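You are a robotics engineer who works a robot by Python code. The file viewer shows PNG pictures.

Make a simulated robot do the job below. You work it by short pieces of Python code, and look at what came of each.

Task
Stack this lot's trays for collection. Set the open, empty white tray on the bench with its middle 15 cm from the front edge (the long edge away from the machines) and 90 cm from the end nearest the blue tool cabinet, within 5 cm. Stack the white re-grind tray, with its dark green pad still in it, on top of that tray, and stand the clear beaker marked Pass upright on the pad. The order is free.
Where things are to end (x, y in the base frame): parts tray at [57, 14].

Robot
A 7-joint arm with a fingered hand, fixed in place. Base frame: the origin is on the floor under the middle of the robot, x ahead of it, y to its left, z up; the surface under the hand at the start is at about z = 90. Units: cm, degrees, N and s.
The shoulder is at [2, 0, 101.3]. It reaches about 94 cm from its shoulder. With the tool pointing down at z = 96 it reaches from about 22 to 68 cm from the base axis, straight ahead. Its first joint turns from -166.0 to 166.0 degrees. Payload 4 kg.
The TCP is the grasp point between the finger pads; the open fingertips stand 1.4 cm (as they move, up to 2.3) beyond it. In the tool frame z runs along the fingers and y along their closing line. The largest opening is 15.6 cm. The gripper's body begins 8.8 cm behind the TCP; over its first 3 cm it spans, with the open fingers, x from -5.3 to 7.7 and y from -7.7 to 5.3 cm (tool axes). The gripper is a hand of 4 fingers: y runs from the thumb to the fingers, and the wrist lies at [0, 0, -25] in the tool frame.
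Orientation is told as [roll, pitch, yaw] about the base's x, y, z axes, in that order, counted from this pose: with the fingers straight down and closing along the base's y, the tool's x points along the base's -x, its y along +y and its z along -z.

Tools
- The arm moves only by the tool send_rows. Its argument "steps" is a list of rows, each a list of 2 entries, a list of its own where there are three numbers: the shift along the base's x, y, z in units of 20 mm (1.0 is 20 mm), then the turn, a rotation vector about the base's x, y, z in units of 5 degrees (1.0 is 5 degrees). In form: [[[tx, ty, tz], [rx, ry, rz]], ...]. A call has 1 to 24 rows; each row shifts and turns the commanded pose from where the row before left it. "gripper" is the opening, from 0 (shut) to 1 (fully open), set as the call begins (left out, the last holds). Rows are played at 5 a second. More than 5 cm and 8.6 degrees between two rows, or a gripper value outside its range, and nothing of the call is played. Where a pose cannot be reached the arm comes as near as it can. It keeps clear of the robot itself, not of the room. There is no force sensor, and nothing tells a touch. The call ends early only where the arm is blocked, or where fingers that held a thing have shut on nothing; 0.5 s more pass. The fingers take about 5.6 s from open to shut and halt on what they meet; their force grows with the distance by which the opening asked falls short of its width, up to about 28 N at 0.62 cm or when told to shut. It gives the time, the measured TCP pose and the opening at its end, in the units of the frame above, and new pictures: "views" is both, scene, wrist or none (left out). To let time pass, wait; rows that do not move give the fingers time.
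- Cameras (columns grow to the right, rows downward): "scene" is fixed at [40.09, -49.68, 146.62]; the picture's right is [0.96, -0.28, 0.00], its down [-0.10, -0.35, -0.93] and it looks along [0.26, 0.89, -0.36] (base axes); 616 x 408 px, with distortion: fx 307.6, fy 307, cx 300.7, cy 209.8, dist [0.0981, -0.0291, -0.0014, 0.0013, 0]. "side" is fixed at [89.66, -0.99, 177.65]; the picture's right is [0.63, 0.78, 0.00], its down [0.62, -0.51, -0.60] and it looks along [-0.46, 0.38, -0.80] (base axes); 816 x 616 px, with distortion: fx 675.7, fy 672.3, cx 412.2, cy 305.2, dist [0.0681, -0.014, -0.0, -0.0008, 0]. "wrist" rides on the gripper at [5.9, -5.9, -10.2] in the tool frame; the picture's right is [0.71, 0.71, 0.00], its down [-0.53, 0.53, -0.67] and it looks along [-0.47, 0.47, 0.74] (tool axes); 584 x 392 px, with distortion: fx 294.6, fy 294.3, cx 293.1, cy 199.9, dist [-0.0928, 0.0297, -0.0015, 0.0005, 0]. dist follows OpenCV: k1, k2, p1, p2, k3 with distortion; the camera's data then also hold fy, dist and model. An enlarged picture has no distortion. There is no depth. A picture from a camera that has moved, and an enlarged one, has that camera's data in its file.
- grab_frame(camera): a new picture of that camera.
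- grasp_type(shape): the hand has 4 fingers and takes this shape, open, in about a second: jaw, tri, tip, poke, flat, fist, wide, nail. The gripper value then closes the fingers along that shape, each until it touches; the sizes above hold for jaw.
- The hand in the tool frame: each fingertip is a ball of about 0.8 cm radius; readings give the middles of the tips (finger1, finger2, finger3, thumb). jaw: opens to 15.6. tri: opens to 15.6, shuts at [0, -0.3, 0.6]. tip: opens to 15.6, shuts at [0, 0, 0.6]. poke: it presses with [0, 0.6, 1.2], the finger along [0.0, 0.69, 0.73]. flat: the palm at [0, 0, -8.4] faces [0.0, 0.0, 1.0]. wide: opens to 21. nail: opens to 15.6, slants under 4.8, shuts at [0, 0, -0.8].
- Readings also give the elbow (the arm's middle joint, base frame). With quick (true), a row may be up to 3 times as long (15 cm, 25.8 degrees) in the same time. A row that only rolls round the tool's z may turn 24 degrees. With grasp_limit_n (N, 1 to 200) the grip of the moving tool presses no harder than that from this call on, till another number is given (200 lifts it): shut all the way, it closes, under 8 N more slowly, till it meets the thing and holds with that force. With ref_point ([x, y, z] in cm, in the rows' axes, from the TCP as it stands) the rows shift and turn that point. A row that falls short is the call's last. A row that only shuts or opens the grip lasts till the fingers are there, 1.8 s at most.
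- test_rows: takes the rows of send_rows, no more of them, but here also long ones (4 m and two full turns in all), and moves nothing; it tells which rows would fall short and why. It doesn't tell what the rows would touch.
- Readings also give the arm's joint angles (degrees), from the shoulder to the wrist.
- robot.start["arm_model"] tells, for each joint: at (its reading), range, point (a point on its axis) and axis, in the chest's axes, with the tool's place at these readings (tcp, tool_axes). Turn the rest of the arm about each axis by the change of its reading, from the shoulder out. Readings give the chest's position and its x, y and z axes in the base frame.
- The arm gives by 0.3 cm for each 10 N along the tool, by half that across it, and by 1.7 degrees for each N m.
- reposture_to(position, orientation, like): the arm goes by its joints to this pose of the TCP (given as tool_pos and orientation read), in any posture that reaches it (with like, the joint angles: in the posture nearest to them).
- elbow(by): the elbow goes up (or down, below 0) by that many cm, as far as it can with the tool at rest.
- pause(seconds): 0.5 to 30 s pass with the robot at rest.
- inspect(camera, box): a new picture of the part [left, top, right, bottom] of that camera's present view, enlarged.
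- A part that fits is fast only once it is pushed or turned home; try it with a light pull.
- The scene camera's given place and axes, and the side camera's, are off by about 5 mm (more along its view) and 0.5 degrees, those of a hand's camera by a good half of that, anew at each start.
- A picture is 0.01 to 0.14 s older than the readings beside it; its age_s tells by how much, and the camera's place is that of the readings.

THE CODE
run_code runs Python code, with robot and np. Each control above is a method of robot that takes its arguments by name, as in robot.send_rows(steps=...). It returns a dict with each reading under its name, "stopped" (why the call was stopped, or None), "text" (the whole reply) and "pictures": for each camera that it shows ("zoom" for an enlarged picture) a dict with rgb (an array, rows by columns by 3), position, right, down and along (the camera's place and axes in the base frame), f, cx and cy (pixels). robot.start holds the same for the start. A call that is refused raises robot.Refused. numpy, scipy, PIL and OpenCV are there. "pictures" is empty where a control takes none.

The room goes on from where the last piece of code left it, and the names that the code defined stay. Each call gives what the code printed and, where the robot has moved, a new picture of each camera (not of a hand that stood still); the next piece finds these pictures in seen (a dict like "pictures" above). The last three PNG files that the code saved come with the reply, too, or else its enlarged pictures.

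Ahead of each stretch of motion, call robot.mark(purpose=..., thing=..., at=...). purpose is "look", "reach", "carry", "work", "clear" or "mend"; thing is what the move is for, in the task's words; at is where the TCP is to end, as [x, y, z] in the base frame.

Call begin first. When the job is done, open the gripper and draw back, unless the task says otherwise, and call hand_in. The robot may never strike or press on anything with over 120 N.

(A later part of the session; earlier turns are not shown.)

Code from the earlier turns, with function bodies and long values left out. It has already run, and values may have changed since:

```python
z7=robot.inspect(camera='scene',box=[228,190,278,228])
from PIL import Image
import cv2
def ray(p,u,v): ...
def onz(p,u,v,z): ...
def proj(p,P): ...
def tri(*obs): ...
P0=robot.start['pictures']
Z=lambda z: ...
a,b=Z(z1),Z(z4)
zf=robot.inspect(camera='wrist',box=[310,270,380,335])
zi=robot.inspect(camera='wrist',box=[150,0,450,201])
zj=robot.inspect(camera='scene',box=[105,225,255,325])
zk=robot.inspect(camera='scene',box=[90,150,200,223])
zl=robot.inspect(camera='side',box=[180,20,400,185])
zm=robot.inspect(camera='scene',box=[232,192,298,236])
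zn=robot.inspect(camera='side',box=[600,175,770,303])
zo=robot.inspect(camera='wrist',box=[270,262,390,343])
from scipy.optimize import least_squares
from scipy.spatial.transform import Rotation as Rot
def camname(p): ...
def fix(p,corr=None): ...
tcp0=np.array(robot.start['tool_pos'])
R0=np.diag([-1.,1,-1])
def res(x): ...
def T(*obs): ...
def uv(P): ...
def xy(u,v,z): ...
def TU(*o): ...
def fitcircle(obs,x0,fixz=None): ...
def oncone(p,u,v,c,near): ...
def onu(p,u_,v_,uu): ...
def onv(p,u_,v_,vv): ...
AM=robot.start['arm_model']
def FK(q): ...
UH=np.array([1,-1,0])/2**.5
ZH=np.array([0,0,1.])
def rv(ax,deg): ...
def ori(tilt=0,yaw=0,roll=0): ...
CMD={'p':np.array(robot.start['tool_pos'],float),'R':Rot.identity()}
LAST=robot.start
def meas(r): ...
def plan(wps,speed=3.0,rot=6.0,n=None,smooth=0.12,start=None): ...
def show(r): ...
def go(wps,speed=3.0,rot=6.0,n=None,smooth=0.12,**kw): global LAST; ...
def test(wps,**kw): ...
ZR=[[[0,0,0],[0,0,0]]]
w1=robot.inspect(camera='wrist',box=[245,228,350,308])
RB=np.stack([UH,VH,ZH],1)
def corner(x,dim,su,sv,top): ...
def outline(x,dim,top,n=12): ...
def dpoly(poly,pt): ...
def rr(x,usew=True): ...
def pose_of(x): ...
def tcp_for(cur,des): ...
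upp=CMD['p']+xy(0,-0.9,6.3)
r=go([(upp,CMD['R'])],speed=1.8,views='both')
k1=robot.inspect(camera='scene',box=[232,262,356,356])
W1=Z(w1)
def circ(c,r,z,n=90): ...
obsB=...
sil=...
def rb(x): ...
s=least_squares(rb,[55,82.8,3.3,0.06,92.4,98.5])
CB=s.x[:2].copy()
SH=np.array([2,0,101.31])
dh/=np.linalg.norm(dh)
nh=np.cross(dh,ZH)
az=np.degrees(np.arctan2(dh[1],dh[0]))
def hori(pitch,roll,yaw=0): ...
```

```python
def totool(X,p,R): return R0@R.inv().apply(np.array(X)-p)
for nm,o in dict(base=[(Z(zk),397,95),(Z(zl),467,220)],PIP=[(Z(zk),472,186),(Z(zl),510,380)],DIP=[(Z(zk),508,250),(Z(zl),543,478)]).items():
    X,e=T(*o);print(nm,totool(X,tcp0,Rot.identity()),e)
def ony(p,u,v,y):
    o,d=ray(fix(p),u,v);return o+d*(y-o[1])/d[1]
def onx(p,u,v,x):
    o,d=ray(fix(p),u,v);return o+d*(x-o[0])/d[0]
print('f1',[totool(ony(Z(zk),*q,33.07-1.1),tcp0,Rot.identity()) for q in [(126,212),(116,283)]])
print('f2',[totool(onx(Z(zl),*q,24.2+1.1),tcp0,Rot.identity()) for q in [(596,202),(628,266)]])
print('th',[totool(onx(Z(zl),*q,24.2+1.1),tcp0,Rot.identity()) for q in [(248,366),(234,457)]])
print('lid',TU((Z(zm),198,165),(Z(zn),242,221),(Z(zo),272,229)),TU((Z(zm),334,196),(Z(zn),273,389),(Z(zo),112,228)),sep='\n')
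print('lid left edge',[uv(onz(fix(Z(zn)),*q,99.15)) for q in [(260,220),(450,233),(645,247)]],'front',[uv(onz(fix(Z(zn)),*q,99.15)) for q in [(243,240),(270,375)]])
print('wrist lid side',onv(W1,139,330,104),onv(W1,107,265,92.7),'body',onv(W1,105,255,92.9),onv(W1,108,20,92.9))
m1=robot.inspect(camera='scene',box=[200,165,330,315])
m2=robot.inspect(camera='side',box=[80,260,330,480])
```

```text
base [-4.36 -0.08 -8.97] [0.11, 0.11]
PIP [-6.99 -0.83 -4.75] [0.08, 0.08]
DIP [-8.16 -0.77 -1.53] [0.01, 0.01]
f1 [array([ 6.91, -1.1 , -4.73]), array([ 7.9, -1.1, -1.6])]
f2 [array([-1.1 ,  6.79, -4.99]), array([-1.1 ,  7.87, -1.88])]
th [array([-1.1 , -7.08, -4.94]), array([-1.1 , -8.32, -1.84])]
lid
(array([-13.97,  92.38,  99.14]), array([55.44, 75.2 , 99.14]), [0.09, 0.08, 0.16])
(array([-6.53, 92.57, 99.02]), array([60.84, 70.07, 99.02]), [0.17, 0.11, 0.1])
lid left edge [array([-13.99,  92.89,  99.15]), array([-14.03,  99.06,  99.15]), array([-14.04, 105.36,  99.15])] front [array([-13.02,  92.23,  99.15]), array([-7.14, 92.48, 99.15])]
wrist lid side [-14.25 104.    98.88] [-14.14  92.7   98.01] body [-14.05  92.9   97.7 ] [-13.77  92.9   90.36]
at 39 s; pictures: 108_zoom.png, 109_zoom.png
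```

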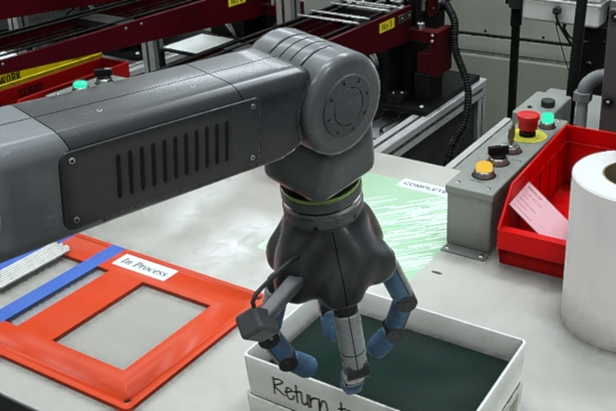

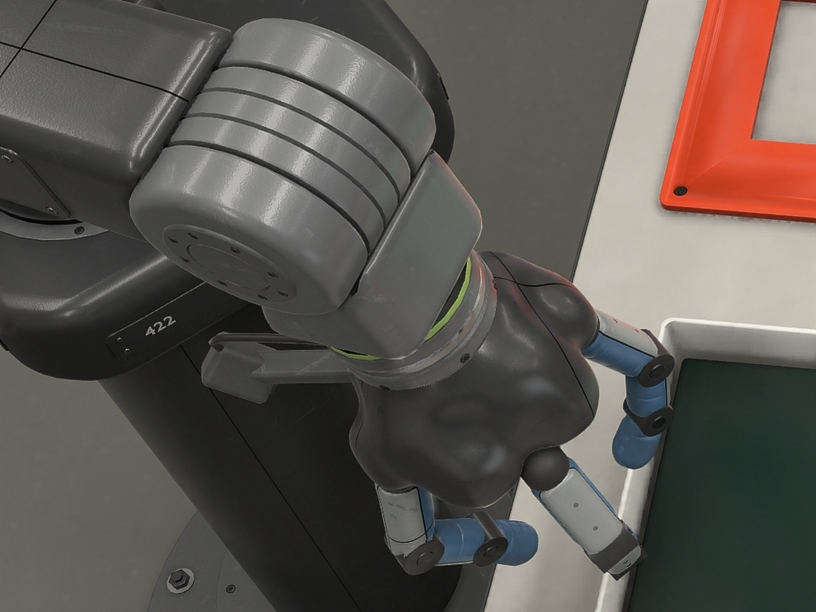

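```python
from scipy.optimize import minimize,fsolve
LK=[4.9,3.3,2.33];FB=np.array([4.36,-8.97])
def chain(a0,f):
    ang=np.radians([a0,a0-f,a0-1.7*f]);P=[FB]
    for l,t in zip(LK,ang): P.append(P[-1]+l*np.array([np.sin(t),np.cos(t)]))
    return np.array(P)
_rs=np.linspace(0.8,8.6,40);_tab=[];x_=[10,45]
for r_ in _rs:
    x_=least_squares(lambda x:chain(*x)[-1]-[r_,0.6],x_,bounds=([-90,0],[90,90])).x;_tab.append(x_)
_tab=np.array(_tab)
def fchain(r):
    if r=='flat': return chain(0,0)
    return chain(np.interp(r,_rs,_tab[:,0]),np.interp(r,_rs,_tab[:,1]))
for r_ in (3,4,5,6,8.6): print(r_,fchain(r_).tolist().__repr__()[:0],fchain(r_).round(2).tolist())
DIRS=np.array([[1,0,0],[0,1,0],[-1,0,0],[0,-1,0.]])
def fingers(p,R,r,n=5):
    c=fchain(r);pts=np.concatenate([np.linspace(c[i],c[i+1],n,endpoint=False) for i in range(3)]+[c[3:]])
    M=R.as_matrix()@R0
    return np.array([p+(pts[:,:1]*d+pts[:,1:]*[0,0,1])@M.T for d in DIRS])
# overlay check
def overlay(pic,P,name,rad=None):
    q=fix(pic);im=pic['rgb'].copy()
    for X in np.reshape(P,(-1,3)):
        c=proj(q,X)[0];d=(X-q['position'])@q['along']
        if d>1 and np.all(np.abs(c)<1e4): cv2.circle(im,(int(round(c[0])),int(round(c[1]))),2 if rad is None else int(rad*q['f']/d),(255,255,0),1)
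    Image.fromarray(im).save(name)
p_,R_=meas(LAST)
overlay(Z(k1),fingers(p_,R_,3.0,1),'o1.png',0.8);overlay(seen['wrist'],fingers(p_,R_,3.0,1),'o2.png',0.8)
```

```text
3  [[4.36, -8.97], [5.64, -4.24], [4.58, -1.12], [3.0, 0.6]]
4  [[4.36, -8.97], [6.22, -4.43], [5.45, -1.23], [4.0, 0.6]]
5  [[4.36, -8.97], [6.66, -4.65], [6.24, -1.37], [5.0, 0.6]]
6  [[4.36, -8.97], [6.98, -4.83], [6.94, -1.53], [6.0, 0.6]]
8.6  [[4.36, -8.97], [6.82, -4.73], [8.01, -1.65], [8.6, 0.6]]
at 39 s; pictures: o1.png, o2.png
```

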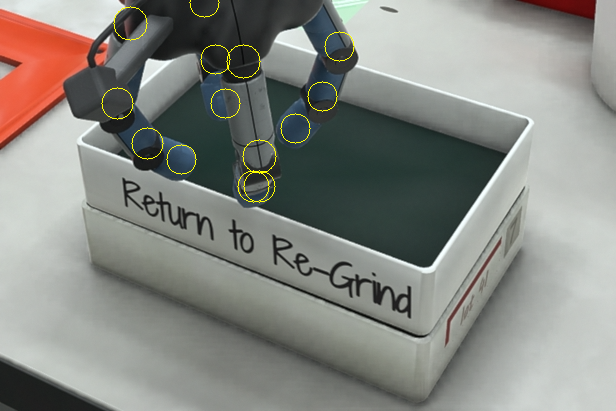

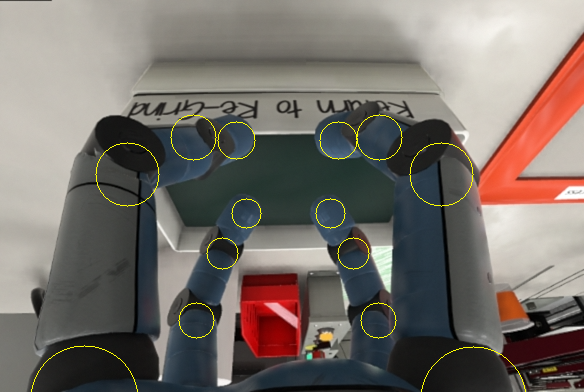

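```python
def ontool(pic,p,R,u,v,axis,val):
    o,d=ray(fix(pic),u,v);o=totool(o,p,R);d=R0@R.inv().apply(d);return o+d*(val-o[axis])/d[axis]
for off in (0.9,1.1):
    print(off)
    print('thumb r3',[ontool(seen['wrist'],p_,R_,*q,0,off) for q in [(133,143),(210,133)]],'f1',[ontool(seen['wrist'],p_,R_,*q,1,-off) for q in [(420,148),(362,118)]])
    print('thumb open',[ontool(P0['wrist'],tcp0,Rot.identity(),*q,0,off) for q in [(77,122),(92,44)]],'f1',[ontool(P0['wrist'],tcp0,Rot.identity(),*q,1,-off) for q in [(486,124),(468,44)]])
print('side thumb',[ontool(Z(m2),p_,R_,*q,0,-1.0) for q in [(424,556),(491,550)]],'f2',[ontool(Z(m2),p_,R_,*q,0,-1.0) for q in [(656,370),(658,422)]])
print('scene f3',[ontool(Z(k1),p_,R_,*q,1,-1.0) for q in [(342,62),(323,111)]],'f1',[ontool(Z(k1),p_,R_,*q,1,-1.0) for q in [(149,158)]])
```

```text
0.9
thumb r3 [array([ 0.9 , -5.92, -4.16]), array([ 0.9 , -4.33, -1.69])] f1 [array([ 5.61, -0.9 , -4.03]), array([ 4.54, -0.9 , -0.93])]
thumb open [array([ 0.9 , -7.13, -4.69]), array([ 0.9 , -8.33, -1.79])] f1 [array([ 7.04, -0.9 , -4.64]), array([ 8.21, -0.9 , -1.37])]
1.1
thumb r3 [array([ 1.1 , -5.91, -4.39]), array([ 1.1 , -4.38, -2.01])] f1 [array([ 5.63, -1.1 , -4.28]), array([ 4.61, -1.1 , -1.31])]
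thumb open [array([ 1.1 , -7.08, -4.9 ]), array([ 1.1 , -8.24, -2.12])] f1 [array([ 7.  , -1.1 , -4.87]), array([ 8.12, -1.1 , -1.73])]
side thumb [array([-1.  , -5.7 , -4.51]), array([-1.  , -3.78, -1.8 ])] f2 [array([-1.  ,  5.79, -4.4 ]), array([-1.  ,  4.62, -1.28])]
scene f3 [array([-5.49, -1.  , -4.07]), array([-4.32, -1.  , -1.1 ])] f1 [array([ 4.65, -1.  , -1.11])]
at 39 s; pictures: none, as the robot has not moved
```

```python
def UVs(P): return np.reshape(P,(-1,3))@RB
def dbox(Q,lo,hi):
    d=np.maximum(np.array(lo)-Q,Q-np.array(hi));return np.linalg.norm(np.maximum(d,0),axis=1)+np.minimum(d.max(1),0)
def d_box(P):
    Q=UVs(P);return np.minimum(dbox(Q,[-14,92.3,80],[-6.5,106,99.1]),dbox(Q,[-13.8,90.7,80],[-6.7,107,90.5]))
def d_conv(P):
    Q=UVs(P);Q2=Q.copy();Q2[:,2]+=(Q[:,1]-66)*0.08
    return np.min([dbox(Q2,[-17.8,65.6,105.15],[-16.9,130,109]),dbox(Q2,[-31.5,65.6,105.15],[-30.3,130,109]),dbox(Q,[-31,65.4,104.3],[-17.5,130,107.6]),dbox(Q,[-30,65.5,101.2],[-25.5,69.5,105])],0)
def rbk(z): return 3.28+0.072*(z-90)
def d_beak(P,c):
    P=np.reshape(P,(-1,3));rho=np.hypot(P[:,0]-c[0],P[:,1]-c[1]);z=P[:,2]
    wall=np.where(z<99.4,rho-rbk(z),np.hypot(np.maximum(rho-3.95,0),z-99.4))
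    fl=np.hypot(np.maximum(rho-4.35,0),np.maximum(np.abs(z-99.3)-0.1,0))
    return np.minimum(wall,fl)
_t=np.linspace(0,2*np.pi,48,endpoint=False)
BODY=np.concatenate([np.stack([r_*np.cos(_t),r_*np.sin(_t),np.full(48,z_)],1) for r_,z_ in[(5.2,-8.4),(5.2,-11),(5.2,-13.5),(4,-17),(4.6,-20),(4.8,-25),(4.8,-29)]]+[np.array([5.9,-5.9,-10.2])+np.array([[1,-1,-1]])*0.6+2.3*np.array([[i,j,k] for i in(-1,0,1) for j in(-1,0,1) for k in(-1,0,1)])/1.3])
def body(p,R): return p+BODY@(R.as_matrix()@R0).T
def wristd(p,R): return np.linalg.norm(p+R.apply(R0@[0,0,-25.03])-SH)
FR=0.88
def clear(p,R,r,c=None,skip=()):
    F=fingers(p,R,r);Bd=body(p,R)
    o=dict(box=min(d_box(F).min()-FR,d_box(Bd).min()),conv=min(d_conv(F).min()-1.0,d_conv(Bd).min()),bench=min(F[...,2].min()-1.0,Bd[:,2].min())-90,reach=69.38-wristd(p,R))
    if c is not None: o['beak']=min(d_beak(F[i],c).min()-FR for i in range(4) if i not in skip)
    return o
R=hori(6,90);F=fingers(np.zeros(3),R,5)[:,-1];print([(round(f@nh,1),round(f[2],1)) for f in F])
def tip_pose(c,theta,side,z,fi,r,pitch,roll,yaw,gap=0):
    d=np.r_[c-SH[:2],0];d/=np.linalg.norm(d);n=np.cross(d,ZH);t=np.radians(theta)
    tip=np.r_[c,z]+(rbk(z)+FR+gap)*(side*n*np.cos(t)-d*np.sin(t))
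    R=hori(pitch,90+roll,yaw)
    return tip-fingers(np.zeros(3),R,r)[fi,-1],R
def best(c,side,fi,flat,zr=(97,98.3)):
    def P(x): return tip_pose(c,x[0],side,x[1],fi,'flat' if flat else x[2],*x[3:6])
    def con(x):
        o=clear(*P(x),'flat' if flat else x[2],c,(fi,));return [o['box']-0.15,o['conv']-0.5,o['bench']-0.2,o['reach'],o['beak']-0.2]
    bs=None;rng=np.random.default_rng(0)
    for k in range(10):
        s=minimize(lambda x:x[0],[50,zr[1],rng.uniform(3,5.5),rng.uniform(0,9),rng.uniform(-25,25),rng.uniform(-8,8)],method='SLSQP',bounds=[(0,89),zr,(0.8,8.6),(-10,20),(-45,45),(-25,25)],constraints={'type':'ineq','fun':con},options=dict(maxiter=150))
        if min(con(s.x))>-0.02 and (bs is None or s.x[0]<bs[0]): bs=s.x
    if bs is not None: print(side,fi,flat,bs,np.array(con(bs)))
    else: print(side,fi,flat,None)
    return bs
UR=int(np.argmax(F@nh+F[:,2]));UL=int(np.argmax(-F@nh+F[:,2]));LR=int(np.argmax(F@nh-F[:,2]));LL=int(np.argmax(-F@nh-F[:,2]));print(UR,UL,LR,LL)
for side,fi,flat in[(1,UR,False),(1,UR,True),(-1,UL,False),(-1,UR,False),(-1,UR,True)]: best(CB,side,fi,flat)
best(CB,1,LR,False,(91,97));best(CB,1,LR,True,(91,97))
```

```text
[(np.float64(3.5), np.float64(-3.6)), (np.float64(-3.5), np.float64(-3.6)), (np.float64(-3.5), np.float64(3.5)), (np.float64(3.5), np.float64(3.5))]
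3 2 0 1
1 3 False [52.79 98.3   4.67  9.81  0.01 -4.33] [ 0.   -0.    0.    0.17 -0.  ]
1 3 True [46.04 97.02  3.07 19.16 -0.17  5.16] [-0.    0.   -0.    0.55 -0.  ]
-1 2 False [41.55 98.3   4.61  8.39  0.   -7.64] [ 0.04  0.   -0.   -0.   -0.  ]
-1 3 False [40.82 98.3   4.65  9.38  0.    9.42] [ 4.62 -0.   -0.   -0.    0.9 ]
-1 3 True [28.04 98.3   5.14  8.86  4.01  8.6 ] [ 4.67  0.02  0.6  -0.    0.26]
1 0 False [ 36.24  92.29   8.6  -10.   -43.69  -0.83] [ 0.08 -0.    0.24 -0.    1.45]
1 0 True [ 36.27  96.4    4.59  -9.55 -45.    -3.95] [ 0.    0.   -0.    0.36  0.02]
at 39 s; pictures: none, as the robot has not moved
```

```python
import itertools,time
def simulate(path,cases,c0,Tend,dt=1e-4):
    N=len(cases);cs=np.array(cases);mub,muf,mux,err=cs.T
    m=1.;g=981.;I=np.array([16.,16.,12.]);hz=3.9;k=3e4;cd=25.
    x=np.tile(np.r_[c0,90+hz-0.002],(N,1));Rm=np.tile(np.eye(3),(N,1,1));v=np.zeros((N,3));w=np.zeros((N,3))
    t_=np.linspace(0,2*np.pi,36,endpoint=False);ring=np.stack([3.28*np.cos(t_),3.28*np.sin(t_),np.full(36,-hz)],1)
    br=np.zeros((N,38,3));mu=np.c_[np.repeat(mub[:,None],36,1),muf,mux];mt=np.zeros(N)
    ts=np.linspace(0,Tend-0.4,len(path));tt=np.arange(0,Tend,dt);PB=np.stack([np.interp(tt,ts,path[:,i]) for i in range(3)],1);VB=np.gradient(PB,dt,axis=0)
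    nrm=np.zeros((N,38,3));nrm[:,:36,2]=1;nrm[:,37,0]=-1;rel=np.zeros((N,38,3));pen=np.zeros((N,38))
    for b_,vb in zip(PB,VB):
        ax=Rm[:,:,2];rel[:,:36]=ring@Rm.transpose(0,2,1);pen[:,:36]=90-x[:,2:3]-rel[:,:36,2]
        d=b_-x;h=(d*ax).sum(1);rad=d-h[:,None]*ax;rho=np.linalg.norm(rad,axis=1);e=rad/rho[:,None]
        nrm[:,36]=-e+0.07*ax;pen[:,36]=3.28+0.072*(h+hz)+FR+err-rho;rel[:,36]=d+FR*nrm[:,36]
        eu=np.array([1.,0,0])-ax[:,:1]*ax;rel[:,37]=ax*(9.1-hz)+3.94*eu;pen[:,37]=x[:,0]+rel[:,37,0]+14
        vc=v[:,None]+np.cross(w[:,None],rel);vc[:,36]-=vb
        vn=(vc*nrm).sum(2);fn=np.maximum(k*pen-cd*vn,0)*(pen>0);vt=vc-vn[...,None]*nrm
        br+=vt*dt;br-=(br*nrm).sum(2)[...,None]*nrm
        br*=np.minimum(1,mu*fn/(k*np.linalg.norm(br,axis=2)+1e-9))[...,None]
        ft=-k*br-cd*vt;ft*=np.minimum(1,mu*fn/(np.linalg.norm(ft,axis=2)+1e-9))[...,None]
        f=fn[...,None]*nrm+ft;v+=(f.sum(1)-[0,0,g])*dt
        tq=np.cross(rel,f).sum(1);w+=np.einsum('nij,nj->ni',Rm,np.einsum('nji,nj->ni',Rm,tq)/I)*dt
        x+=v*dt;Rm=Rot.from_rotvec(w*dt).as_matrix()@Rm;mt=np.maximum(mt,np.degrees(np.arccos(np.clip(ax[:,2],-1,1))))
    return np.c_[cs,x[:,:2]-c0,np.degrees(np.arctan2(Rm[:,1,0],Rm[:,0,0])),mt]
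mv=lambda g:np.array([np.cos(np.radians(g)),np.sin(np.radians(g))])
def stroke1(c0,g0,g1,dl,z0=97.8,up=1.0):
    L_=rbk(z0)+FR;P=[np.r_[c0+(L_+0.3)*mv(g0),z0-0.3*up],np.r_[c0+L_*mv(g0),z0]]
    for g in np.linspace(g0+3,g1,7): P.append(np.r_[c0+3.98*(mv(g)-mv(g0))+(L_-dl)*mv(g),z0+up*dl])
    P.append(P[-1]+np.r_[mv(g1)*(dl+0.3),-up*(dl+.3)])
    return np.array(P)
c0=uv([*CB,0])[:2]
cases=list(itertools.product((0.3,0.5,0.9),(0.7,1.2),(0.4,),(-0.2,0,0.2)))
t0=time.time();print(simulate(stroke1(c0,220.5,249,0.45),cases,c0,2.0,2e-4),time.time()-t0)
```

```text
[[ 0.3   0.7   0.4  -0.2   0.59 -0.19 10.28  1.45]
 [ 0.3   0.7   0.4   0.    1.5  -0.56 27.8   2.71]
 [ 0.3   0.7   0.4   0.2   1.83 -0.67 35.12  4.21]
 [ 0.3   1.2   0.4  -0.2   0.82 -0.38 15.62  1.59]
 [ 0.3   1.2   0.4   0.    1.8  -0.74 34.51  2.88]
 [ 0.3   1.2   0.4   0.2   1.78 -0.78 34.16  4.32]
 [ 0.5   0.7   0.4  -0.2   1.62 -0.94 33.    1.75]
 [ 0.5   0.7   0.4   0.    1.66 -1.03 34.65  3.16]
 [ 0.5   0.7   0.4   0.2   1.65 -0.99 34.34  4.58]
 [ 0.5   1.2   0.4  -0.2   1.61 -0.99 33.46  1.79]
 [ 0.5   1.2   0.4   0.    1.66 -1.04 34.86  3.21]
 [ 0.5   1.2   0.4   0.2   1.66 -1.01 34.76  4.59]
 [ 0.9   0.7   0.4  -0.2   1.37 -1.28 33.43  3.47]
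 [ 0.9   0.7   0.4   0.    1.42 -1.34 34.78  5.24]
 [ 0.9   0.7   0.4   0.2   1.48 -1.27 35.24  6.48]
 [ 0.9   1.2   0.4  -0.2   1.13 -1.54 34.97  6.51]
 [ 0.9   1.2   0.4   0.    1.22 -1.5  36.05  8.48]
 [ 0.9   1.2   0.4   0.2   1.33 -1.36 35.24  8.96]] 2.349473237991333
at 39 s; pictures: none, as the robot has not moved
```

```python
def stroke2(c0,g0,g1,dl,z0=97.8):
    L_=rbk(z0)+FR;P=[np.r_[c0+(L_+0.3)*mv(g0),z0],np.r_[c0+L_*mv(g0),z0]]
    c1=np.array([-14-3.94,c0[1]])
    for g in np.linspace(g0+2,g1,7): P.append(np.r_[c1+[0,-4.86*np.radians(g-g0)]+(L_-dl)*mv(g),z0+0.1])
    P.append(P[-1]+np.r_[mv(g1)*(dl+0.3),0])
    return np.array(P)
c1_=c0+[1.66,-1.03]
cases=list(itertools.product((0.3,0.6),(0.8,),(0.3,0.5,0.8),(0,)))
print(simulate(stroke2(c1_,202,234,0.12),cases,c1_,2.0,2e-4))
def B3(q): return xy(*q)
Rs1=hori(5.8,90,7.0)
off1=fingers(np.zeros(3),Rs1,'flat')[UR,-1]
for q in stroke1(c0,220.5,249,0.45):
    p=B3(q)-off1;print(q,uv(p),uv(p+Rs1.apply(R0@[0,0,-25.03])),{k:round(v,2) for k,v in clear(p,Rs1,'flat',CB,(UR,)).items()})
```

```text
[[ 0.3   0.8   0.3   0.    0.17 -1.22 21.28  0.63]
 [ 0.3   0.8   0.5   0.    0.18 -2.15 32.89  0.6 ]
 [ 0.3   0.8   0.8   0.    0.18 -2.16 32.71  0.6 ]
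 [ 0.6   0.8   0.3   0.    0.18 -0.88 15.75  0.8 ]
 [ 0.6   0.8   0.5   0.    0.07 -1.4  31.24  2.27]
 [ 0.6   0.8   0.8   0.   -0.27 -1.48 32.63  3.66]]
[-23.59  94.27  97.5 ] [-25.87  91.49  94.59] [-17.59  68.    97.12] {'box': np.float64(5.4), 'conv': np.float64(2.27), 'bench': np.float64(0.27), 'reach': np.float64(0.01), 'beak': np.float64(1.02)}
[-23.36  94.46  97.8 ] [-25.65  91.68  94.89] [-17.36  68.2   97.42] {'box': np.float64(5.2), 'conv': np.float64(2.0), 'bench': np.float64(0.57), 'reach': np.float64(-0.1), 'beak': np.float64(0.7)}
[-22.73  94.44  98.25] [-25.01  91.65  95.34] [-16.73  68.17  97.87] {'box': np.float64(5.23), 'conv': np.float64(1.7), 'bench': np.float64(1.02), 'reach': np.float64(0.12), 'beak': np.float64(0.29)}
[-22.29  94.01  98.25] [-24.58  91.22  95.34] [-16.29  67.74  97.87] {'box': np.float64(5.66), 'conv': np.float64(1.76), 'bench': np.float64(1.02), 'reach': np.float64(0.64), 'beak': np.float64(0.41)}
[-21.82  93.61  98.25] [-24.11  90.83  95.34] [-15.83  67.35  97.87] {'box': np.float64(6.05), 'conv': np.float64(1.85), 'bench': np.float64(1.02), 'reach': np.float64(1.14), 'beak': np.float64(0.56)}
[-21.33  93.25  98.25] [-23.61  90.47  95.34] [-15.33  66.99  97.87] {'box': np.float64(5.7), 'conv': np.float64(2.0), 'bench': np.float64(1.02), 'reach': np.float64(1.61), 'beak': np.float64(0.74)}
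[-20.8   92.93  98.25] [-23.09  90.15  95.34] [-14.81  66.67  97.87] {'box': np.float64(5.31), 'conv': np.float64(2.17), 'bench': np.float64(1.02), 'reach': np.float64(2.05), 'beak': np.float64(0.94)}
[-20.26  92.65  98.25] [-22.55  89.87  95.34] [-14.27  66.39  97.87] {'box': np.float64(4.91), 'conv': np.float64(2.36), 'bench': np.float64(1.02), 'reach': np.float64(2.45), 'beak': np.float64(1.16)}
[-19.7   92.41  98.25] [-21.99  89.63  95.34] [-13.7   66.15  97.87] {'box': np.float64(4.46), 'conv': np.float64(2.36), 'bench': np.float64(1.02), 'reach': np.float64(2.82), 'beak': np.float64(1.4)}
[-19.97  91.71  97.5 ] [-22.26  88.93  94.59] [-13.97  65.45  97.12] {'box': np.float64(4.71), 'conv': np.float64(3.17), 'bench': np.float64(0.27), 'reach': np.float64(3.39), 'beak': np.float64(2.15)}
at 39 s; pictures: none, as the robot has not moved
```

```python
S1=stroke1(c0,221.5,249,0.45)
start1=B3(S1[0])-off1
robot.mark(purpose='reach',thing='clear beaker marked Pass',at=list(map(float,start1)))
r=robot.grasp_type(shape='flat');LAST=r;show(r)
def d_other(P):
    Q=UVs(P);return np.min([dbox(Q,[19,43,80],[41.5,57.8,99.2]),dbox(Q,[-30.5,39,80],[7.5,62.5,92]),dbox(Q,[19.5,83,80],[27,120,102]),dbox(Q,[-76,46,80],[-37,64,95.5]),dbox(Q,[-200,35,80],[200,106,90]),d_box(P),d_conv(P)],0)
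def pathclear(w,r_,**kw):
    rows,out=plan(w,**kw);print([round(float(min(d_other(fingers(p,R,r_)).min()-1,d_other(body(p,R)).min())),1) for p,R in out])
Rm1=hori(10,90,-3)
w=[(xy(16,53,106),ori(45,45,0)*Rot.identity(),3),(xy(-8,75,97),Rm1,3)]
mid=Rot.from_rotvec((Rm1*CMD['R'].inv()).as_rotvec()*0.5)*CMD['R']
w=[(xy(14,60,105),mid,3),(xy(-8,76,96.5),Rm1,3)]
pathclear(w,'flat');test(w)
```

```text
t 39.9 pos [ 51.61   7.86 104.13] uv [ 30.94  42.05 104.13] ori [9.2, -5.9, 0.4] w 0.0 stopped None
  err [-0.09  0.08  0.13] [ 0.13  0.11 -0.  ] q [53.1, 38.3, 85.9, 88.7, 146.5, -78.6, 121.5] elbow [17.2, -14.11, 126.65]
  tips [[2.31, 0.44, 1.57], [-0.17, 2.88, 1.59], [-2.29, 0.21, 1.53], [0.0, 2.18, -0.42]]
[2.7, 2.9, 2.1, 1.4, 1.2, 1.0, 0.9, 0.8, 0.8, 1.5, 2.6, 3.9, 5.7, 5.0, 4.6, 4.9, 5.3, 4.9, 4.1, 3.5, 2.7, 2.2, 1.7]
22 every row is in reach
fingertips at the last pose, as now bent (base frame): [[49.8, 59.6, 94.4], [47.0, 61.7, 94.3], [47.5, 61.9, 97.7], [46.4, 59.8, 95.1]]
at 40 s; pictures: scene, wrist, side
```

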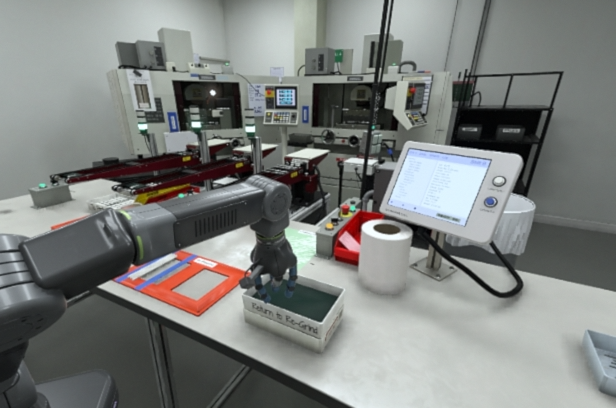

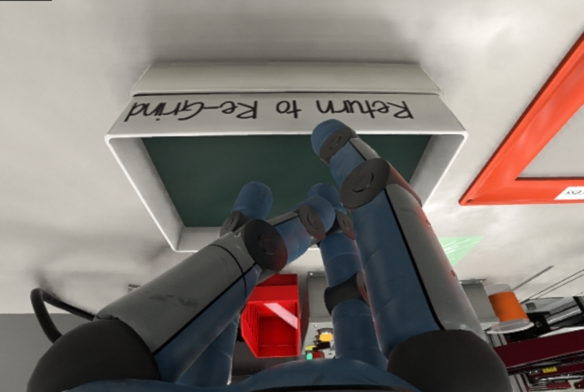

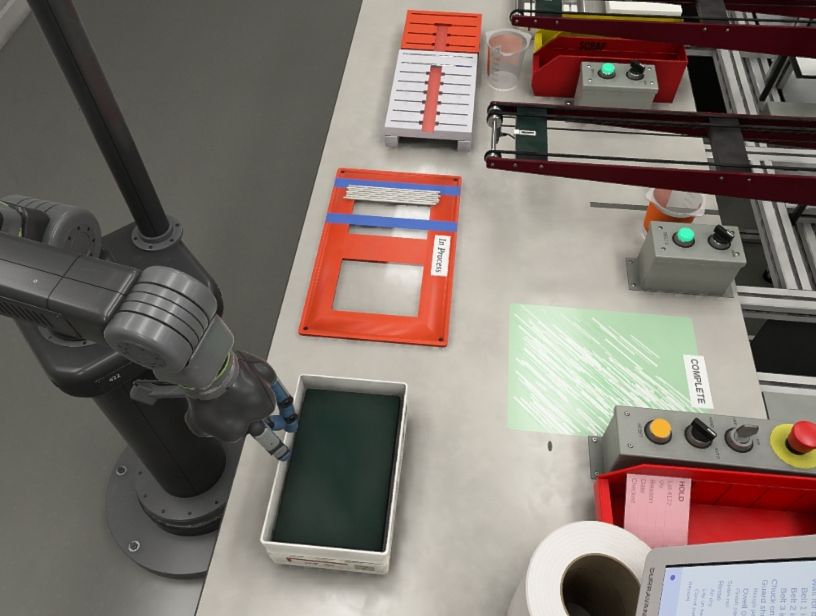

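```python
FLAT=np.array([[2.31,0.35,1.55],[-0.1,2.88,1.57],[-2.29,0.28,1.55],[0,2.18,-0.42]])
_f_old=fingers
def fingers(p,R,r,n=5):
    if isinstance(r,str):
        M=R.as_matrix()@R0
        return np.array([p+np.linspace(d*4.36+[0,0,-8.97],t,3*n+1)@M.T for d,t in zip(DIRS,FLAT)])
    return _f_old(p,R,r,n)
for roll in (80,100):
    R=hori(0,roll);o=fingers(np.zeros(3),R,'flat')[0,-1];print(roll,o@nh,o[2])
for roll,pitch,yaw,z0 in [(80,-5,3,97.5),(100,-5,3,97.5),(90,-6,2.5,97.5)]:
    Rs1=hori(pitch,roll,yaw);off1=fingers(np.zeros(3),Rs1,'flat')[0,-1];print(roll,pitch)
    for q in stroke1(c0,224,251,0.45,z0)[[0,1,2,5,8,9]]:
        p=B3(q)-off1;print(q,uv(p),uv(p+Rs1.apply(R0@[0,0,-25.03])),{k:round(float(v),2) for k,v in clear(p,Rs1,'flat',CB,(0,)).items()})
```

```text
80 1.0382583524697693 -2.0929929750304375
100 1.6914894695847047 -1.6116647834720632
80 -5
[-23.36  94.06  97.2 ] [-23.91  92.12  99.15] [-17.27  68.08  96.97] {'box': 5.62, 'conv': 0.71, 'bench': 1.85, 'reach': 0.01, 'beak': 2.64}
[-23.15  94.27  97.5 ] [-23.69  92.33  99.45] [-17.06  68.29  97.27] {'box': 5.41, 'conv': 0.41, 'bench': 2.15, 'reach': -0.12, 'beak': 2.53}
[-22.52  94.28  97.95] [-23.06  92.34  99.9 ] [-16.43  68.3   97.72] {'box': 5.4, 'conv': -0.04, 'bench': 2.6, 'reach': 0.06, 'beak': 2.24}
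[-21.14  93.24  97.95] [-21.69  91.3   99.9 ] [-15.05  67.26  97.72] {'box': 5.3, 'conv': -0.11, 'bench': 2.6, 'reach': 1.41, 'beak': 1.9}
[-19.58  92.51  97.95] [-20.13  90.57  99.9 ] [-13.49  66.54  97.72] {'box': 4.17, 'conv': -0.24, 'bench': 2.6, 'reach': 2.48, 'beak': 1.62}
[-19.83  91.81  97.2 ] [-20.37  89.86  99.15] [-13.74  65.83  96.97] {'box': 4.67, 'conv': 0.32, 'bench': 1.85, 'reach': 3.07, 'beak': 2.36}
100 -5
[-23.36  94.06  97.2 ] [-24.55  91.98  98.67] [-17.91  67.95  96.49] {'box': 6.15, 'conv': 1.19, 'bench': 1.37, 'reach': -0.07, 'beak': 3.33}
[-23.15  94.27  97.5 ] [-24.33  92.19  98.97] [-17.7   68.16  96.79] {'box': 5.99, 'conv': 0.89, 'bench': 1.67, 'reach': -0.19, 'beak': 3.09}
[-22.52  94.28  97.95] [-23.7   92.2   99.42] [-17.07  68.17  97.24] {'box': 5.94, 'conv': 0.44, 'bench': 2.12, 'reach': -0.0, 'beak': 2.64}
[-21.14  93.24  97.95] [-22.33  91.17  99.42] [-15.69  67.13  97.24] {'box': 5.16, 'conv': 0.44, 'bench': 2.12, 'reach': 1.35, 'beak': 2.27}
[-19.58  92.51  97.95] [-20.77  90.44  99.42] [-14.13  66.4   97.24] {'box': 4.06, 'conv': 0.1, 'bench': 2.12, 'reach': 2.43, 'beak': 1.96}
[-19.83  91.81  97.2 ] [-21.01  89.73  98.67] [-14.38  65.69  96.49] {'box': 4.59, 'conv': 0.91, 'bench': 1.37, 'reach': 3.01, 'beak': 2.62}
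90 -6
[-23.36  94.06  97.2 ] [-24.26  92.02  98.91] [-17.84  67.97  96.29] {'box': 5.94, 'conv': 1.1, 'bench': 1.1, 'reach': -0.09, 'beak': 2.99}
[-23.15  94.27  97.5 ] [-24.04  92.23  99.21] [-17.63  68.18  96.59] {'box': 5.74, 'conv': 0.8, 'bench': 1.4, 'reach': -0.21, 'beak': 2.81}
[-22.52  94.28  97.95] [-23.41  92.24  99.66] [-17.    68.19  97.04] {'box': 5.73, 'conv': 0.35, 'bench': 1.85, 'reach': -0.02, 'beak': 2.44}
[-21.14  93.24  97.95] [-22.04  91.2   99.66] [-15.62  67.15  97.04] {'box': 5.25, 'conv': 0.22, 'bench': 1.85, 'reach': 1.34, 'beak': 2.1}
[-19.58  92.51  97.95] [-20.48  90.48  99.66] [-14.06  66.42  97.04] {'box': 4.13, 'conv': -0.04, 'bench': 1.85, 'reach': 2.42, 'beak': 1.82}
[-19.83  91.81  97.2 ] [-20.72  89.77  98.91] [-14.31  65.72  96.29] {'box': 4.64, 'conv': 0.76, 'bench': 1.1, 'reach': 2.99, 'beak': 2.49}
at 40 s; pictures: none, as the robot has not moved
```

```python
Rm1=hori(8,100,-2)
mid=Rot.from_rotvec((Rm1*CMD['R'].inv()).as_rotvec()*0.45)*CMD['R']
w=[(xy(16,59,108),mid,3),(xy(-9,77,98),Rm1,3)]
pathclear(w,'flat');test(w)
r=go(w,views='both')
```

```text
[2.6, 2.5, 2.4, 2.6, 2.9, 3.2, 3.5, 3.8, 4.1, 4.6, 5.2, 6.0, 7.3, 7.8, 7.3, 7.0, 7.2, 8.0, 7.2, 5.9, 5.0, 4.0, 3.2, 2.8]
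23 every row is in reach
fingertips at the last pose, as now bent (base frame): [[50.1, 61.0, 96.3], [47.3, 63.0, 95.6], [47.2, 63.4, 98.9], [46.6, 61.1, 96.4]]
t 45.1 pos [48.05 60.96 98.06] uv [-9.13 77.08 98.06] ori [-80.2, -34.5, 139.8] w 0.0 stopped None
  err [-0.03  0.15  0.06] [-0.11 -0.05 -0.03] q [-4.3, 67.2, 70.7, 96.4, 8.9, -38.2, 147.4] elbow [32.25, 5.8, 112.9]
  tips [[2.18, 0.41, 1.47], [-0.12, 2.88, 1.48], [-2.18, 0.31, 1.55], [0.07, 2.31, -0.59]]
at 45 s; pictures: scene, wrist, side
```

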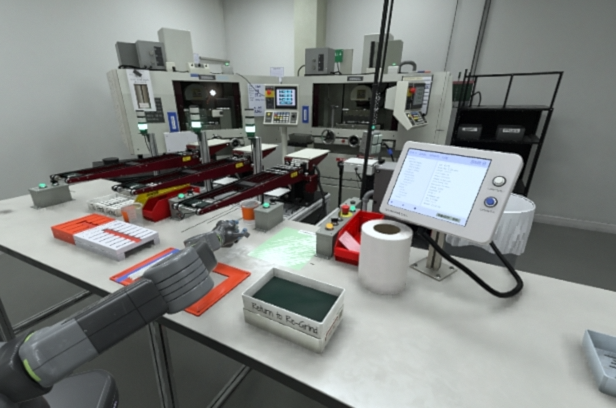

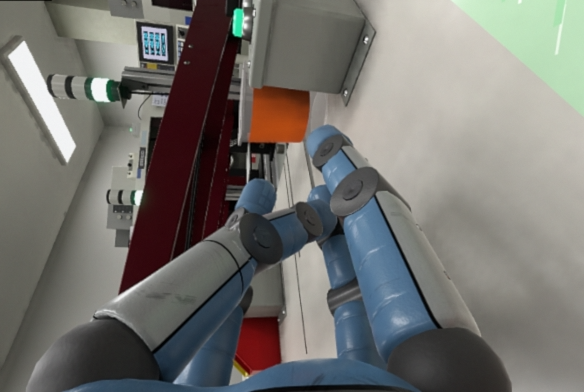

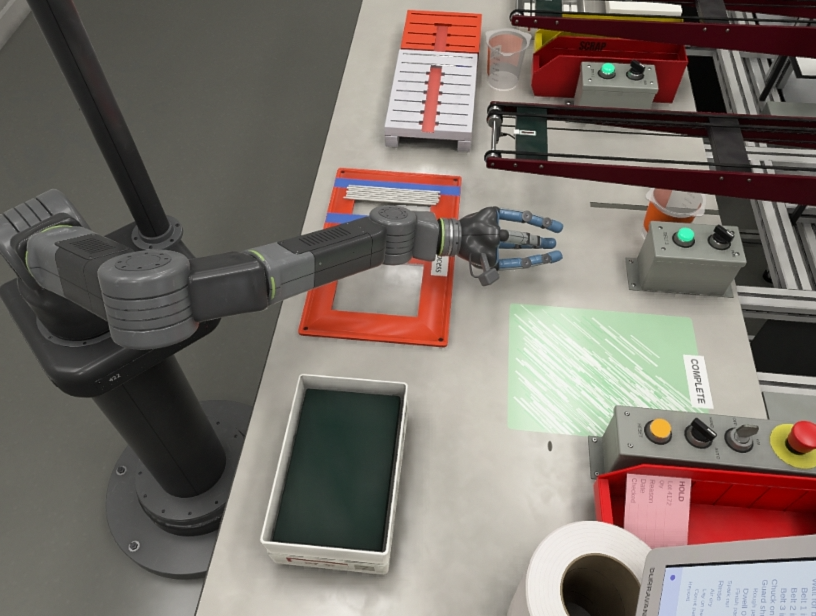

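```python
n1=robot.inspect(camera='side',box=[340,170,580,310])
n2=robot.inspect(camera='scene',box=[170,200,270,266])
def armpts(q):
    p,M,J=FK(q);R=np.eye(3);axes=[]
    for i in range(7):
        ax=np.array(AM['axis'][i]);ax/=np.linalg.norm(ax);axes.append(R@ax);R=R@Rot.from_rotvec(ax*np.radians(q[i]-AM['at'][i])).as_matrix()
    a6=axes[5];e1=axes[4];e2=np.cross(a6,e1)
    hous=np.concatenate([J[5]+s*a6+rr_*(np.cos(_t)[:,None]*e1+np.sin(_t)[:,None]*e2) for s,rr_ in[(-4.3,3.3),(-3.6,3.9),(3.6,3.9),(4.3,3.3)]])
    fore=np.array([J[5]-e1*l+sa*3.4*a6+sb*3.4*e2 for l in np.arange(3,26,2) for sa in(-1,1) for sb in(-1,1)])
    return hous,fore
h_,f_=armpts(LAST['joint angles']);p_,R_=meas(LAST)
print(FK(LAST['joint angles'])[0],p_,h_[:,2].min(),h_[:,2].max(),FK(LAST['joint angles'])[2][5])
PP=np.concatenate([h_[::2],f_,body(p_,R_)[:144:2],body(p_,R_)[-27:],fingers(p_,R_,'flat',1).reshape(-1,3)])
overlay(Z(n1),PP,'o1.png');overlay(Z(n2),PP,'o2.png')
print('frame',TU((Z(zj),370,137),(a,257,210),(Z(zi),376,339)),TU((Z(zj),452,160),(a,249,297),(Z(zi),274,339)),TU((Z(zj),432,175),(a,215,294),(Z(zi),275,314)),TU((Z(zj),289,128),(a,231,138),(Z(zi),464,316)),sep='\n')
```

```text
[48.   60.97 97.99] [48.05 60.96 98.06] 96.24078798991964 106.77841134369125 [ 33.9   40.59 101.51]
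frame
(array([-15.57,  61.24,  90.64]), array([32.29, 54.31, 90.64]), [0.28, 0.16, 0.21])
(array([-6.32, 61.25, 90.91]), array([38.84, 47.78, 90.91]), [0.13, 0.08, 0.06])
(array([-6.36, 58.72, 90.79]), array([37.02, 46.02, 90.79]), [0.02, 0.0, 0.02])
(array([-22.84,  58.62,  90.91]), array([25.3 , 57.6 , 90.91]), [0.15, 0.01, 0.15])
at 45 s; pictures: o1.png, o2.png
```

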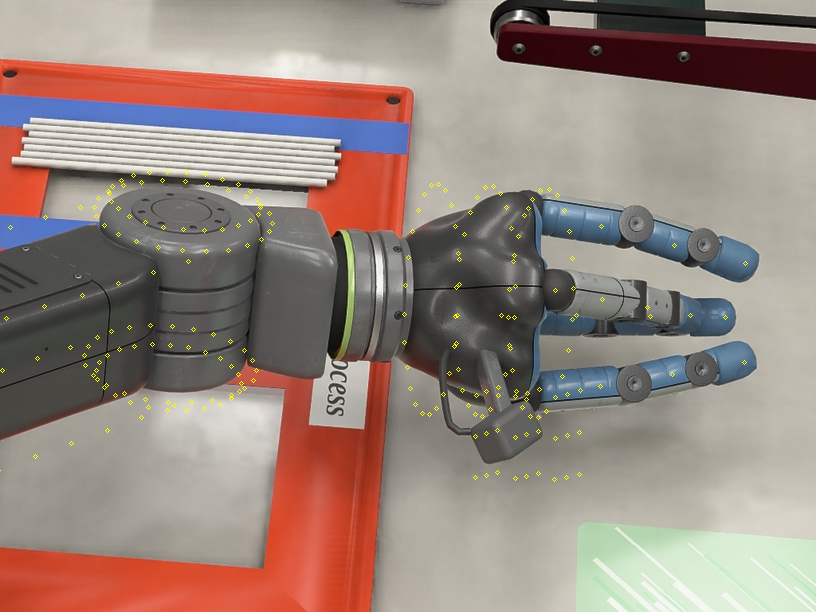

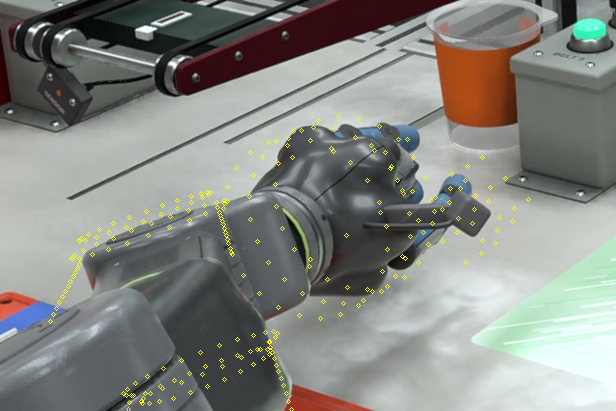

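```python
FLAT=np.array([[2.22,0.41,1.52],[-0.14,2.88,1.53],[-2.22,0.28,1.54],[0.04,2.25,-0.5]])
BODY=np.concatenate([np.stack([r_*np.cos(_t),r_*np.sin(_t),np.full(48,z_)],1) for r_,z_ in[(5.3,-8.4),(5.3,-11),(5.0,-13.5),(3.5,-17),(4.9,-20),(5.0,-25),(5.0,-29)]]+[np.array([6.1,-6.1,-10.7])+1.6*np.array([[i,j,k] for i in(-1,0,1) for j in(-1,0,1) for k in(-1,0,1)])])
Rs1=hori(-2.5,110,3.8);off1=fingers(np.zeros(3),Rs1,'flat')[0,-1];z0=97.0
for q in stroke1(c0,225,254,0.45,z0)[[0,1,2,5,8,9]]:
    p=B3(q)-off1;print(q,uv(p),uv(p+Rs1.apply(R0@[0,0,-25.03])),{k:round(float(v),2) for k,v in clear(p,Rs1,'flat',CB,(0,)).items()})
st=B3(stroke1(c0,225,254,0.45,z0)[0])-off1
stage=st-dh*2.2
w=[(stage-dh*4,Rs1,2.2),(stage,Rs1,1.2)]
pathclear(w,'flat');test(w)
r=go(w,views='both')
n1=robot.inspect(camera='side',box=[540,130,740,260])
n2=robot.inspect(camera='scene',box=[210,185,280,232])
n3=robot.inspect(camera='wrist',box=[130,0,430,200])
```

```text
[-23.28  94.02  96.7 ] [-24.6   91.99  97.94] [-17.61  67.98  96.85] {'box': 6.5, 'conv': 1.43, 'bench': 1.69, 'reach': -0.0, 'beak': 3.33}
[-23.07  94.23  97.  ] [-24.39  92.21  98.24] [-17.4   68.2   97.15] {'box': 6.26, 'conv': 1.13, 'bench': 1.99, 'reach': -0.13, 'beak': 3.02}
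[-22.44  94.26  97.45] [-23.76  92.23  98.69] [-16.77  68.22  97.6 ] {'box': 5.69, 'conv': 0.68, 'bench': 2.44, 'reach': 0.04, 'beak': 2.45}
[-20.93  93.18  97.45] [-22.25  91.15  98.69] [-15.26  67.14  97.6 ] {'box': 4.85, 'conv': 0.55, 'bench': 2.44, 'reach': 1.47, 'beak': 2.08}
[-19.21  92.47  97.45] [-20.54  90.44  98.69] [-13.55  66.43  97.6 ] {'box': 3.67, 'conv': 0.26, 'bench': 2.44, 'reach': 2.56, 'beak': 1.8}
[-19.42  91.75  96.7 ] [-20.74  89.72  97.94] [-13.76  65.71  96.85] {'box': 4.18, 'conv': 1.09, 'bench': 1.69, 'reach': 3.17, 'beak': 2.57}
[3.0, 3.0, 3.2, 2.9, 2.1, 1.4, 1.0, 0.8, 0.2, -0.2, -0.3, -0.3, -0.3, -0.3]
13 every row is in reach
fingertips at the last pose, as now bent (base frame): [[48.7, 81.2, 96.8], [46.0, 82.7, 95.5], [45.3, 83.0, 98.7], [45.3, 80.7, 95.9]]
t 48.0 pos [46.4  80.69 97.99] uv [-24.25  89.87  97.99] ori [-93.0, -24.8, 152.5] w 0.0 stopped None
  err [-0.07  0.1   0.05] [ 0.11 -0.26  0.  ] q [-40.7, 86.2, 69.8, 41.2, -16.4, -22.4, 150.4] elbow [24.34, 23.71, 102.45]
  tips [[2.18, 0.41, 1.47], [-0.12, 2.88, 1.48], [-2.18, 0.31, 1.55], [0.07, 2.31, -0.59]]
at 48 s; pictures: scene, wrist, side, 120_zoom.png, 121_zoom.png, 122_zoom.png
```

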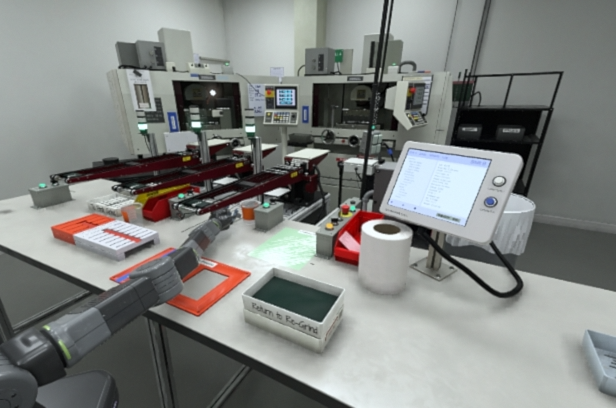

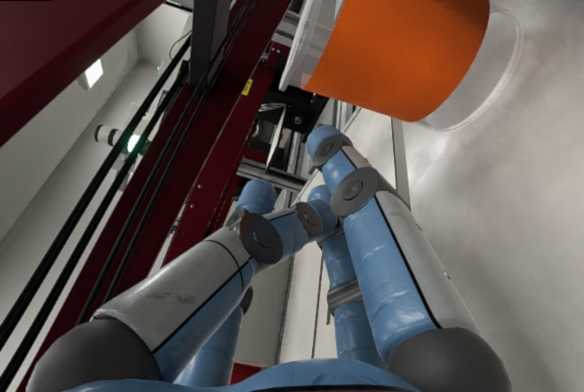

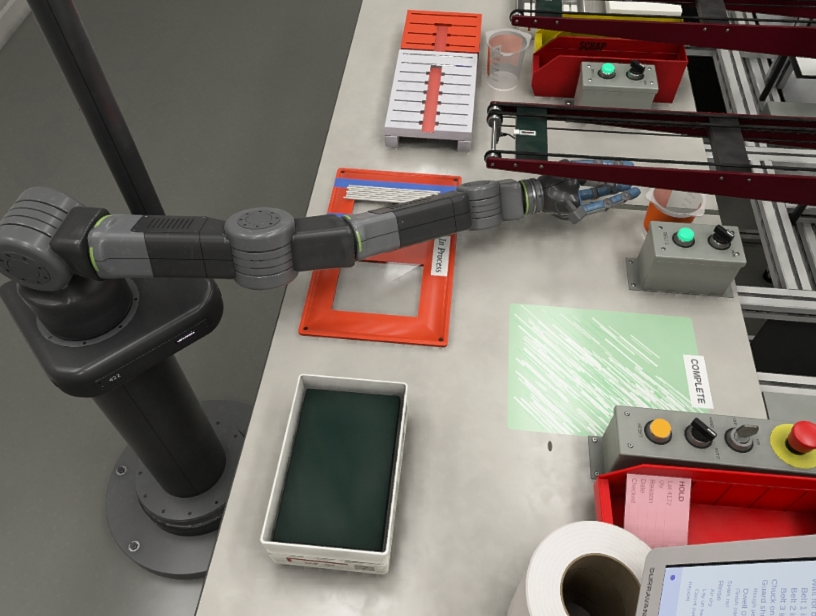

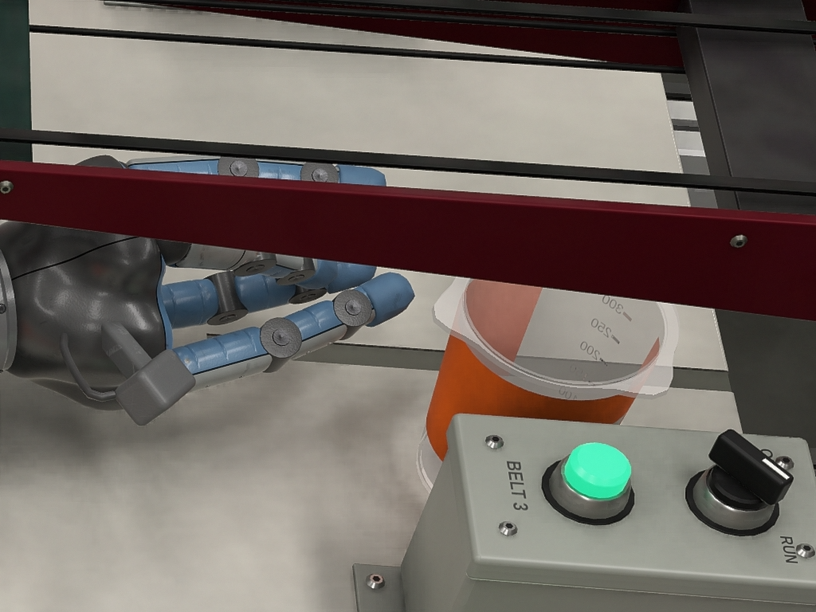

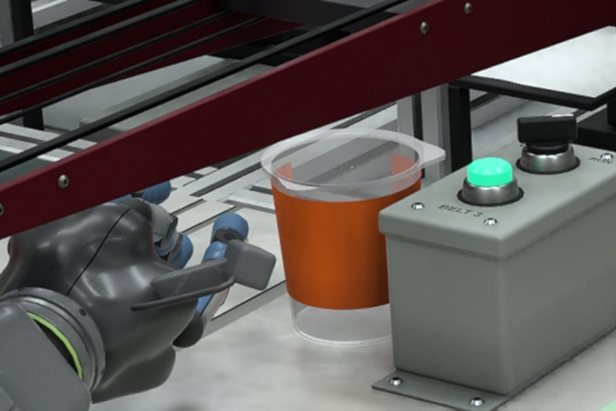

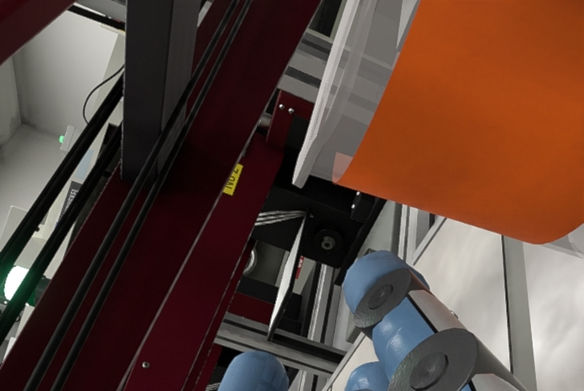

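```python
def orange_contour(pic,c):
    im=pic['rgb'].astype(float);R_,G_,B_=im[...,0],im[...,1],im[...,2]
    m=((R_>70)&(G_/(R_+1)>0.22)&(G_/(R_+1)<0.62)&(B_/(R_+1)<0.42)&(G_>B_+8)).astype(np.uint8)
    q=fix(pic);roi=np.zeros_like(m);hull=cv2.convexHull(proj({k:v for k,v in q.items() if k!='dist'},np.r_[circ(c,5,91),circ(c,5.5,99.5)]).clip(-3000,3000).astype(np.int32));cv2.fillConvexPoly(roi,hull,1)
    m=cv2.morphologyEx(m*roi,cv2.MORPH_OPEN,np.ones((3,3),np.uint8))
    cs,_=cv2.findContours(m,cv2.RETR_EXTERNAL,cv2.CHAIN_APPROX_NONE)
    if not cs: return np.zeros((0,2))
    P=max(cs,key=cv2.contourArea)[:,0].astype(float);h,w=m.shape
    P=P[(P[:,0]>1)&(P[:,1]>1)&(P[:,0]<w-2)&(P[:,1]<h-2)]
    return P[::max(1,len(P)//70)]
BK=np.array([3.28,0.072,92.3,98.45])
def fitbeak(pics,c,free=False):
    RS=[]
    for p in pics:
        q=fix(p)
        for u,v in orange_contour(p,c): RS.append(np.r_[ray(q,u,v)])
    RS=np.array(RS);O,D=RS[:,:3],RS[:,3:]
    def f(x):
        bk=x[2:] if free else BK
        rr_=lambda z:bk[0]+bk[1]*(z-90)
        Dh=np.hypot(D[:,0],D[:,1]);t=((x[:2]-O[:,:2])*D[:,:2]).sum(1)/Dh**2
        t=t+3.7*bk[1]*D[:,2]/Dh**2
        P=O+t[:,None]*D;e=[np.linalg.norm(P[:,:2]-x[:2],axis=1)-rr_(P[:,2])+np.where((P[:,2]<bk[2]-.3)|(P[:,2]>bk[3]+.3),5,0)]
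        for z in bk[2:]:
            C=circ(x[:2],rr_(z),z,361);V=C[None]-O[:,None];V=V-(V*D[:,None]).sum(2)[...,None]*D[:,None];e.append(np.linalg.norm(V,axis=2).min(1))
        e=np.array(e);return e[np.abs(e).argmin(0),np.arange(e.shape[1])]
    x0=np.r_[c,BK] if free else np.array(c,float)
    for fs in (0.3,0.08):
        s=least_squares(f,x0,loss='cauchy',f_scale=fs,diff_step=None);x0=s.x
    print('beaker',s.x,'uv',uv([*s.x[:2],0])[:2],'D',round(np.hypot(s.x[0]-2,s.x[1]),2),'inliers',(np.abs(s.fun)<0.12).mean().round(2),len(O))
    return s.x
Wp=r['pictures']['wrist']
fitbeak([Z(n1),Z(n2)],CB);fitbeak([Wp],CB);x_=fitbeak([Z(n1),Z(n2),Wp,W1],CB,True);print(x_[3]*10)
p_,R_=meas(r);tip=p_+R_.apply(R0@r['fingertips'][0]);print('tip',uv(tip),TU((Z(n1),392,293),(Z(n2),232,227),(Z(n3),379,283)))
PP=np.r_[circ(x_[:2],x_[2]+x_[3]*(x_[4]-90),x_[4],30),circ(x_[:2],x_[2]+x_[3]*(x_[5]-90),x_[5],30),[tip]]
overlay(Wp,PP,'o1.png');overlay(Z(n1),[tip],'o2.png',0.8);overlay(Z(n3),[tip],'o3.png',0.8)
```

```text
beaker [54.97 82.8 ] uv [-19.68  97.42] D 98.29 inliers 0.57 159
beaker [55.07 83.51] uv [-20.11  97.99] D 98.94 inliers 1.0 82
beaker [54.88 82.81  3.11  0.09 92.58 98.45] uv [-19.75  97.36] D 98.25 inliers 0.66 314
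0.9119585522927591
tip [-22.94  91.84  96.77] (array([-22.51,  91.49,  97.16]), array([48.78, 80.61, 97.16]), [0.01, 0.05, 0.05])
at 48 s; pictures: o1.png, o2.png, o3.png
```

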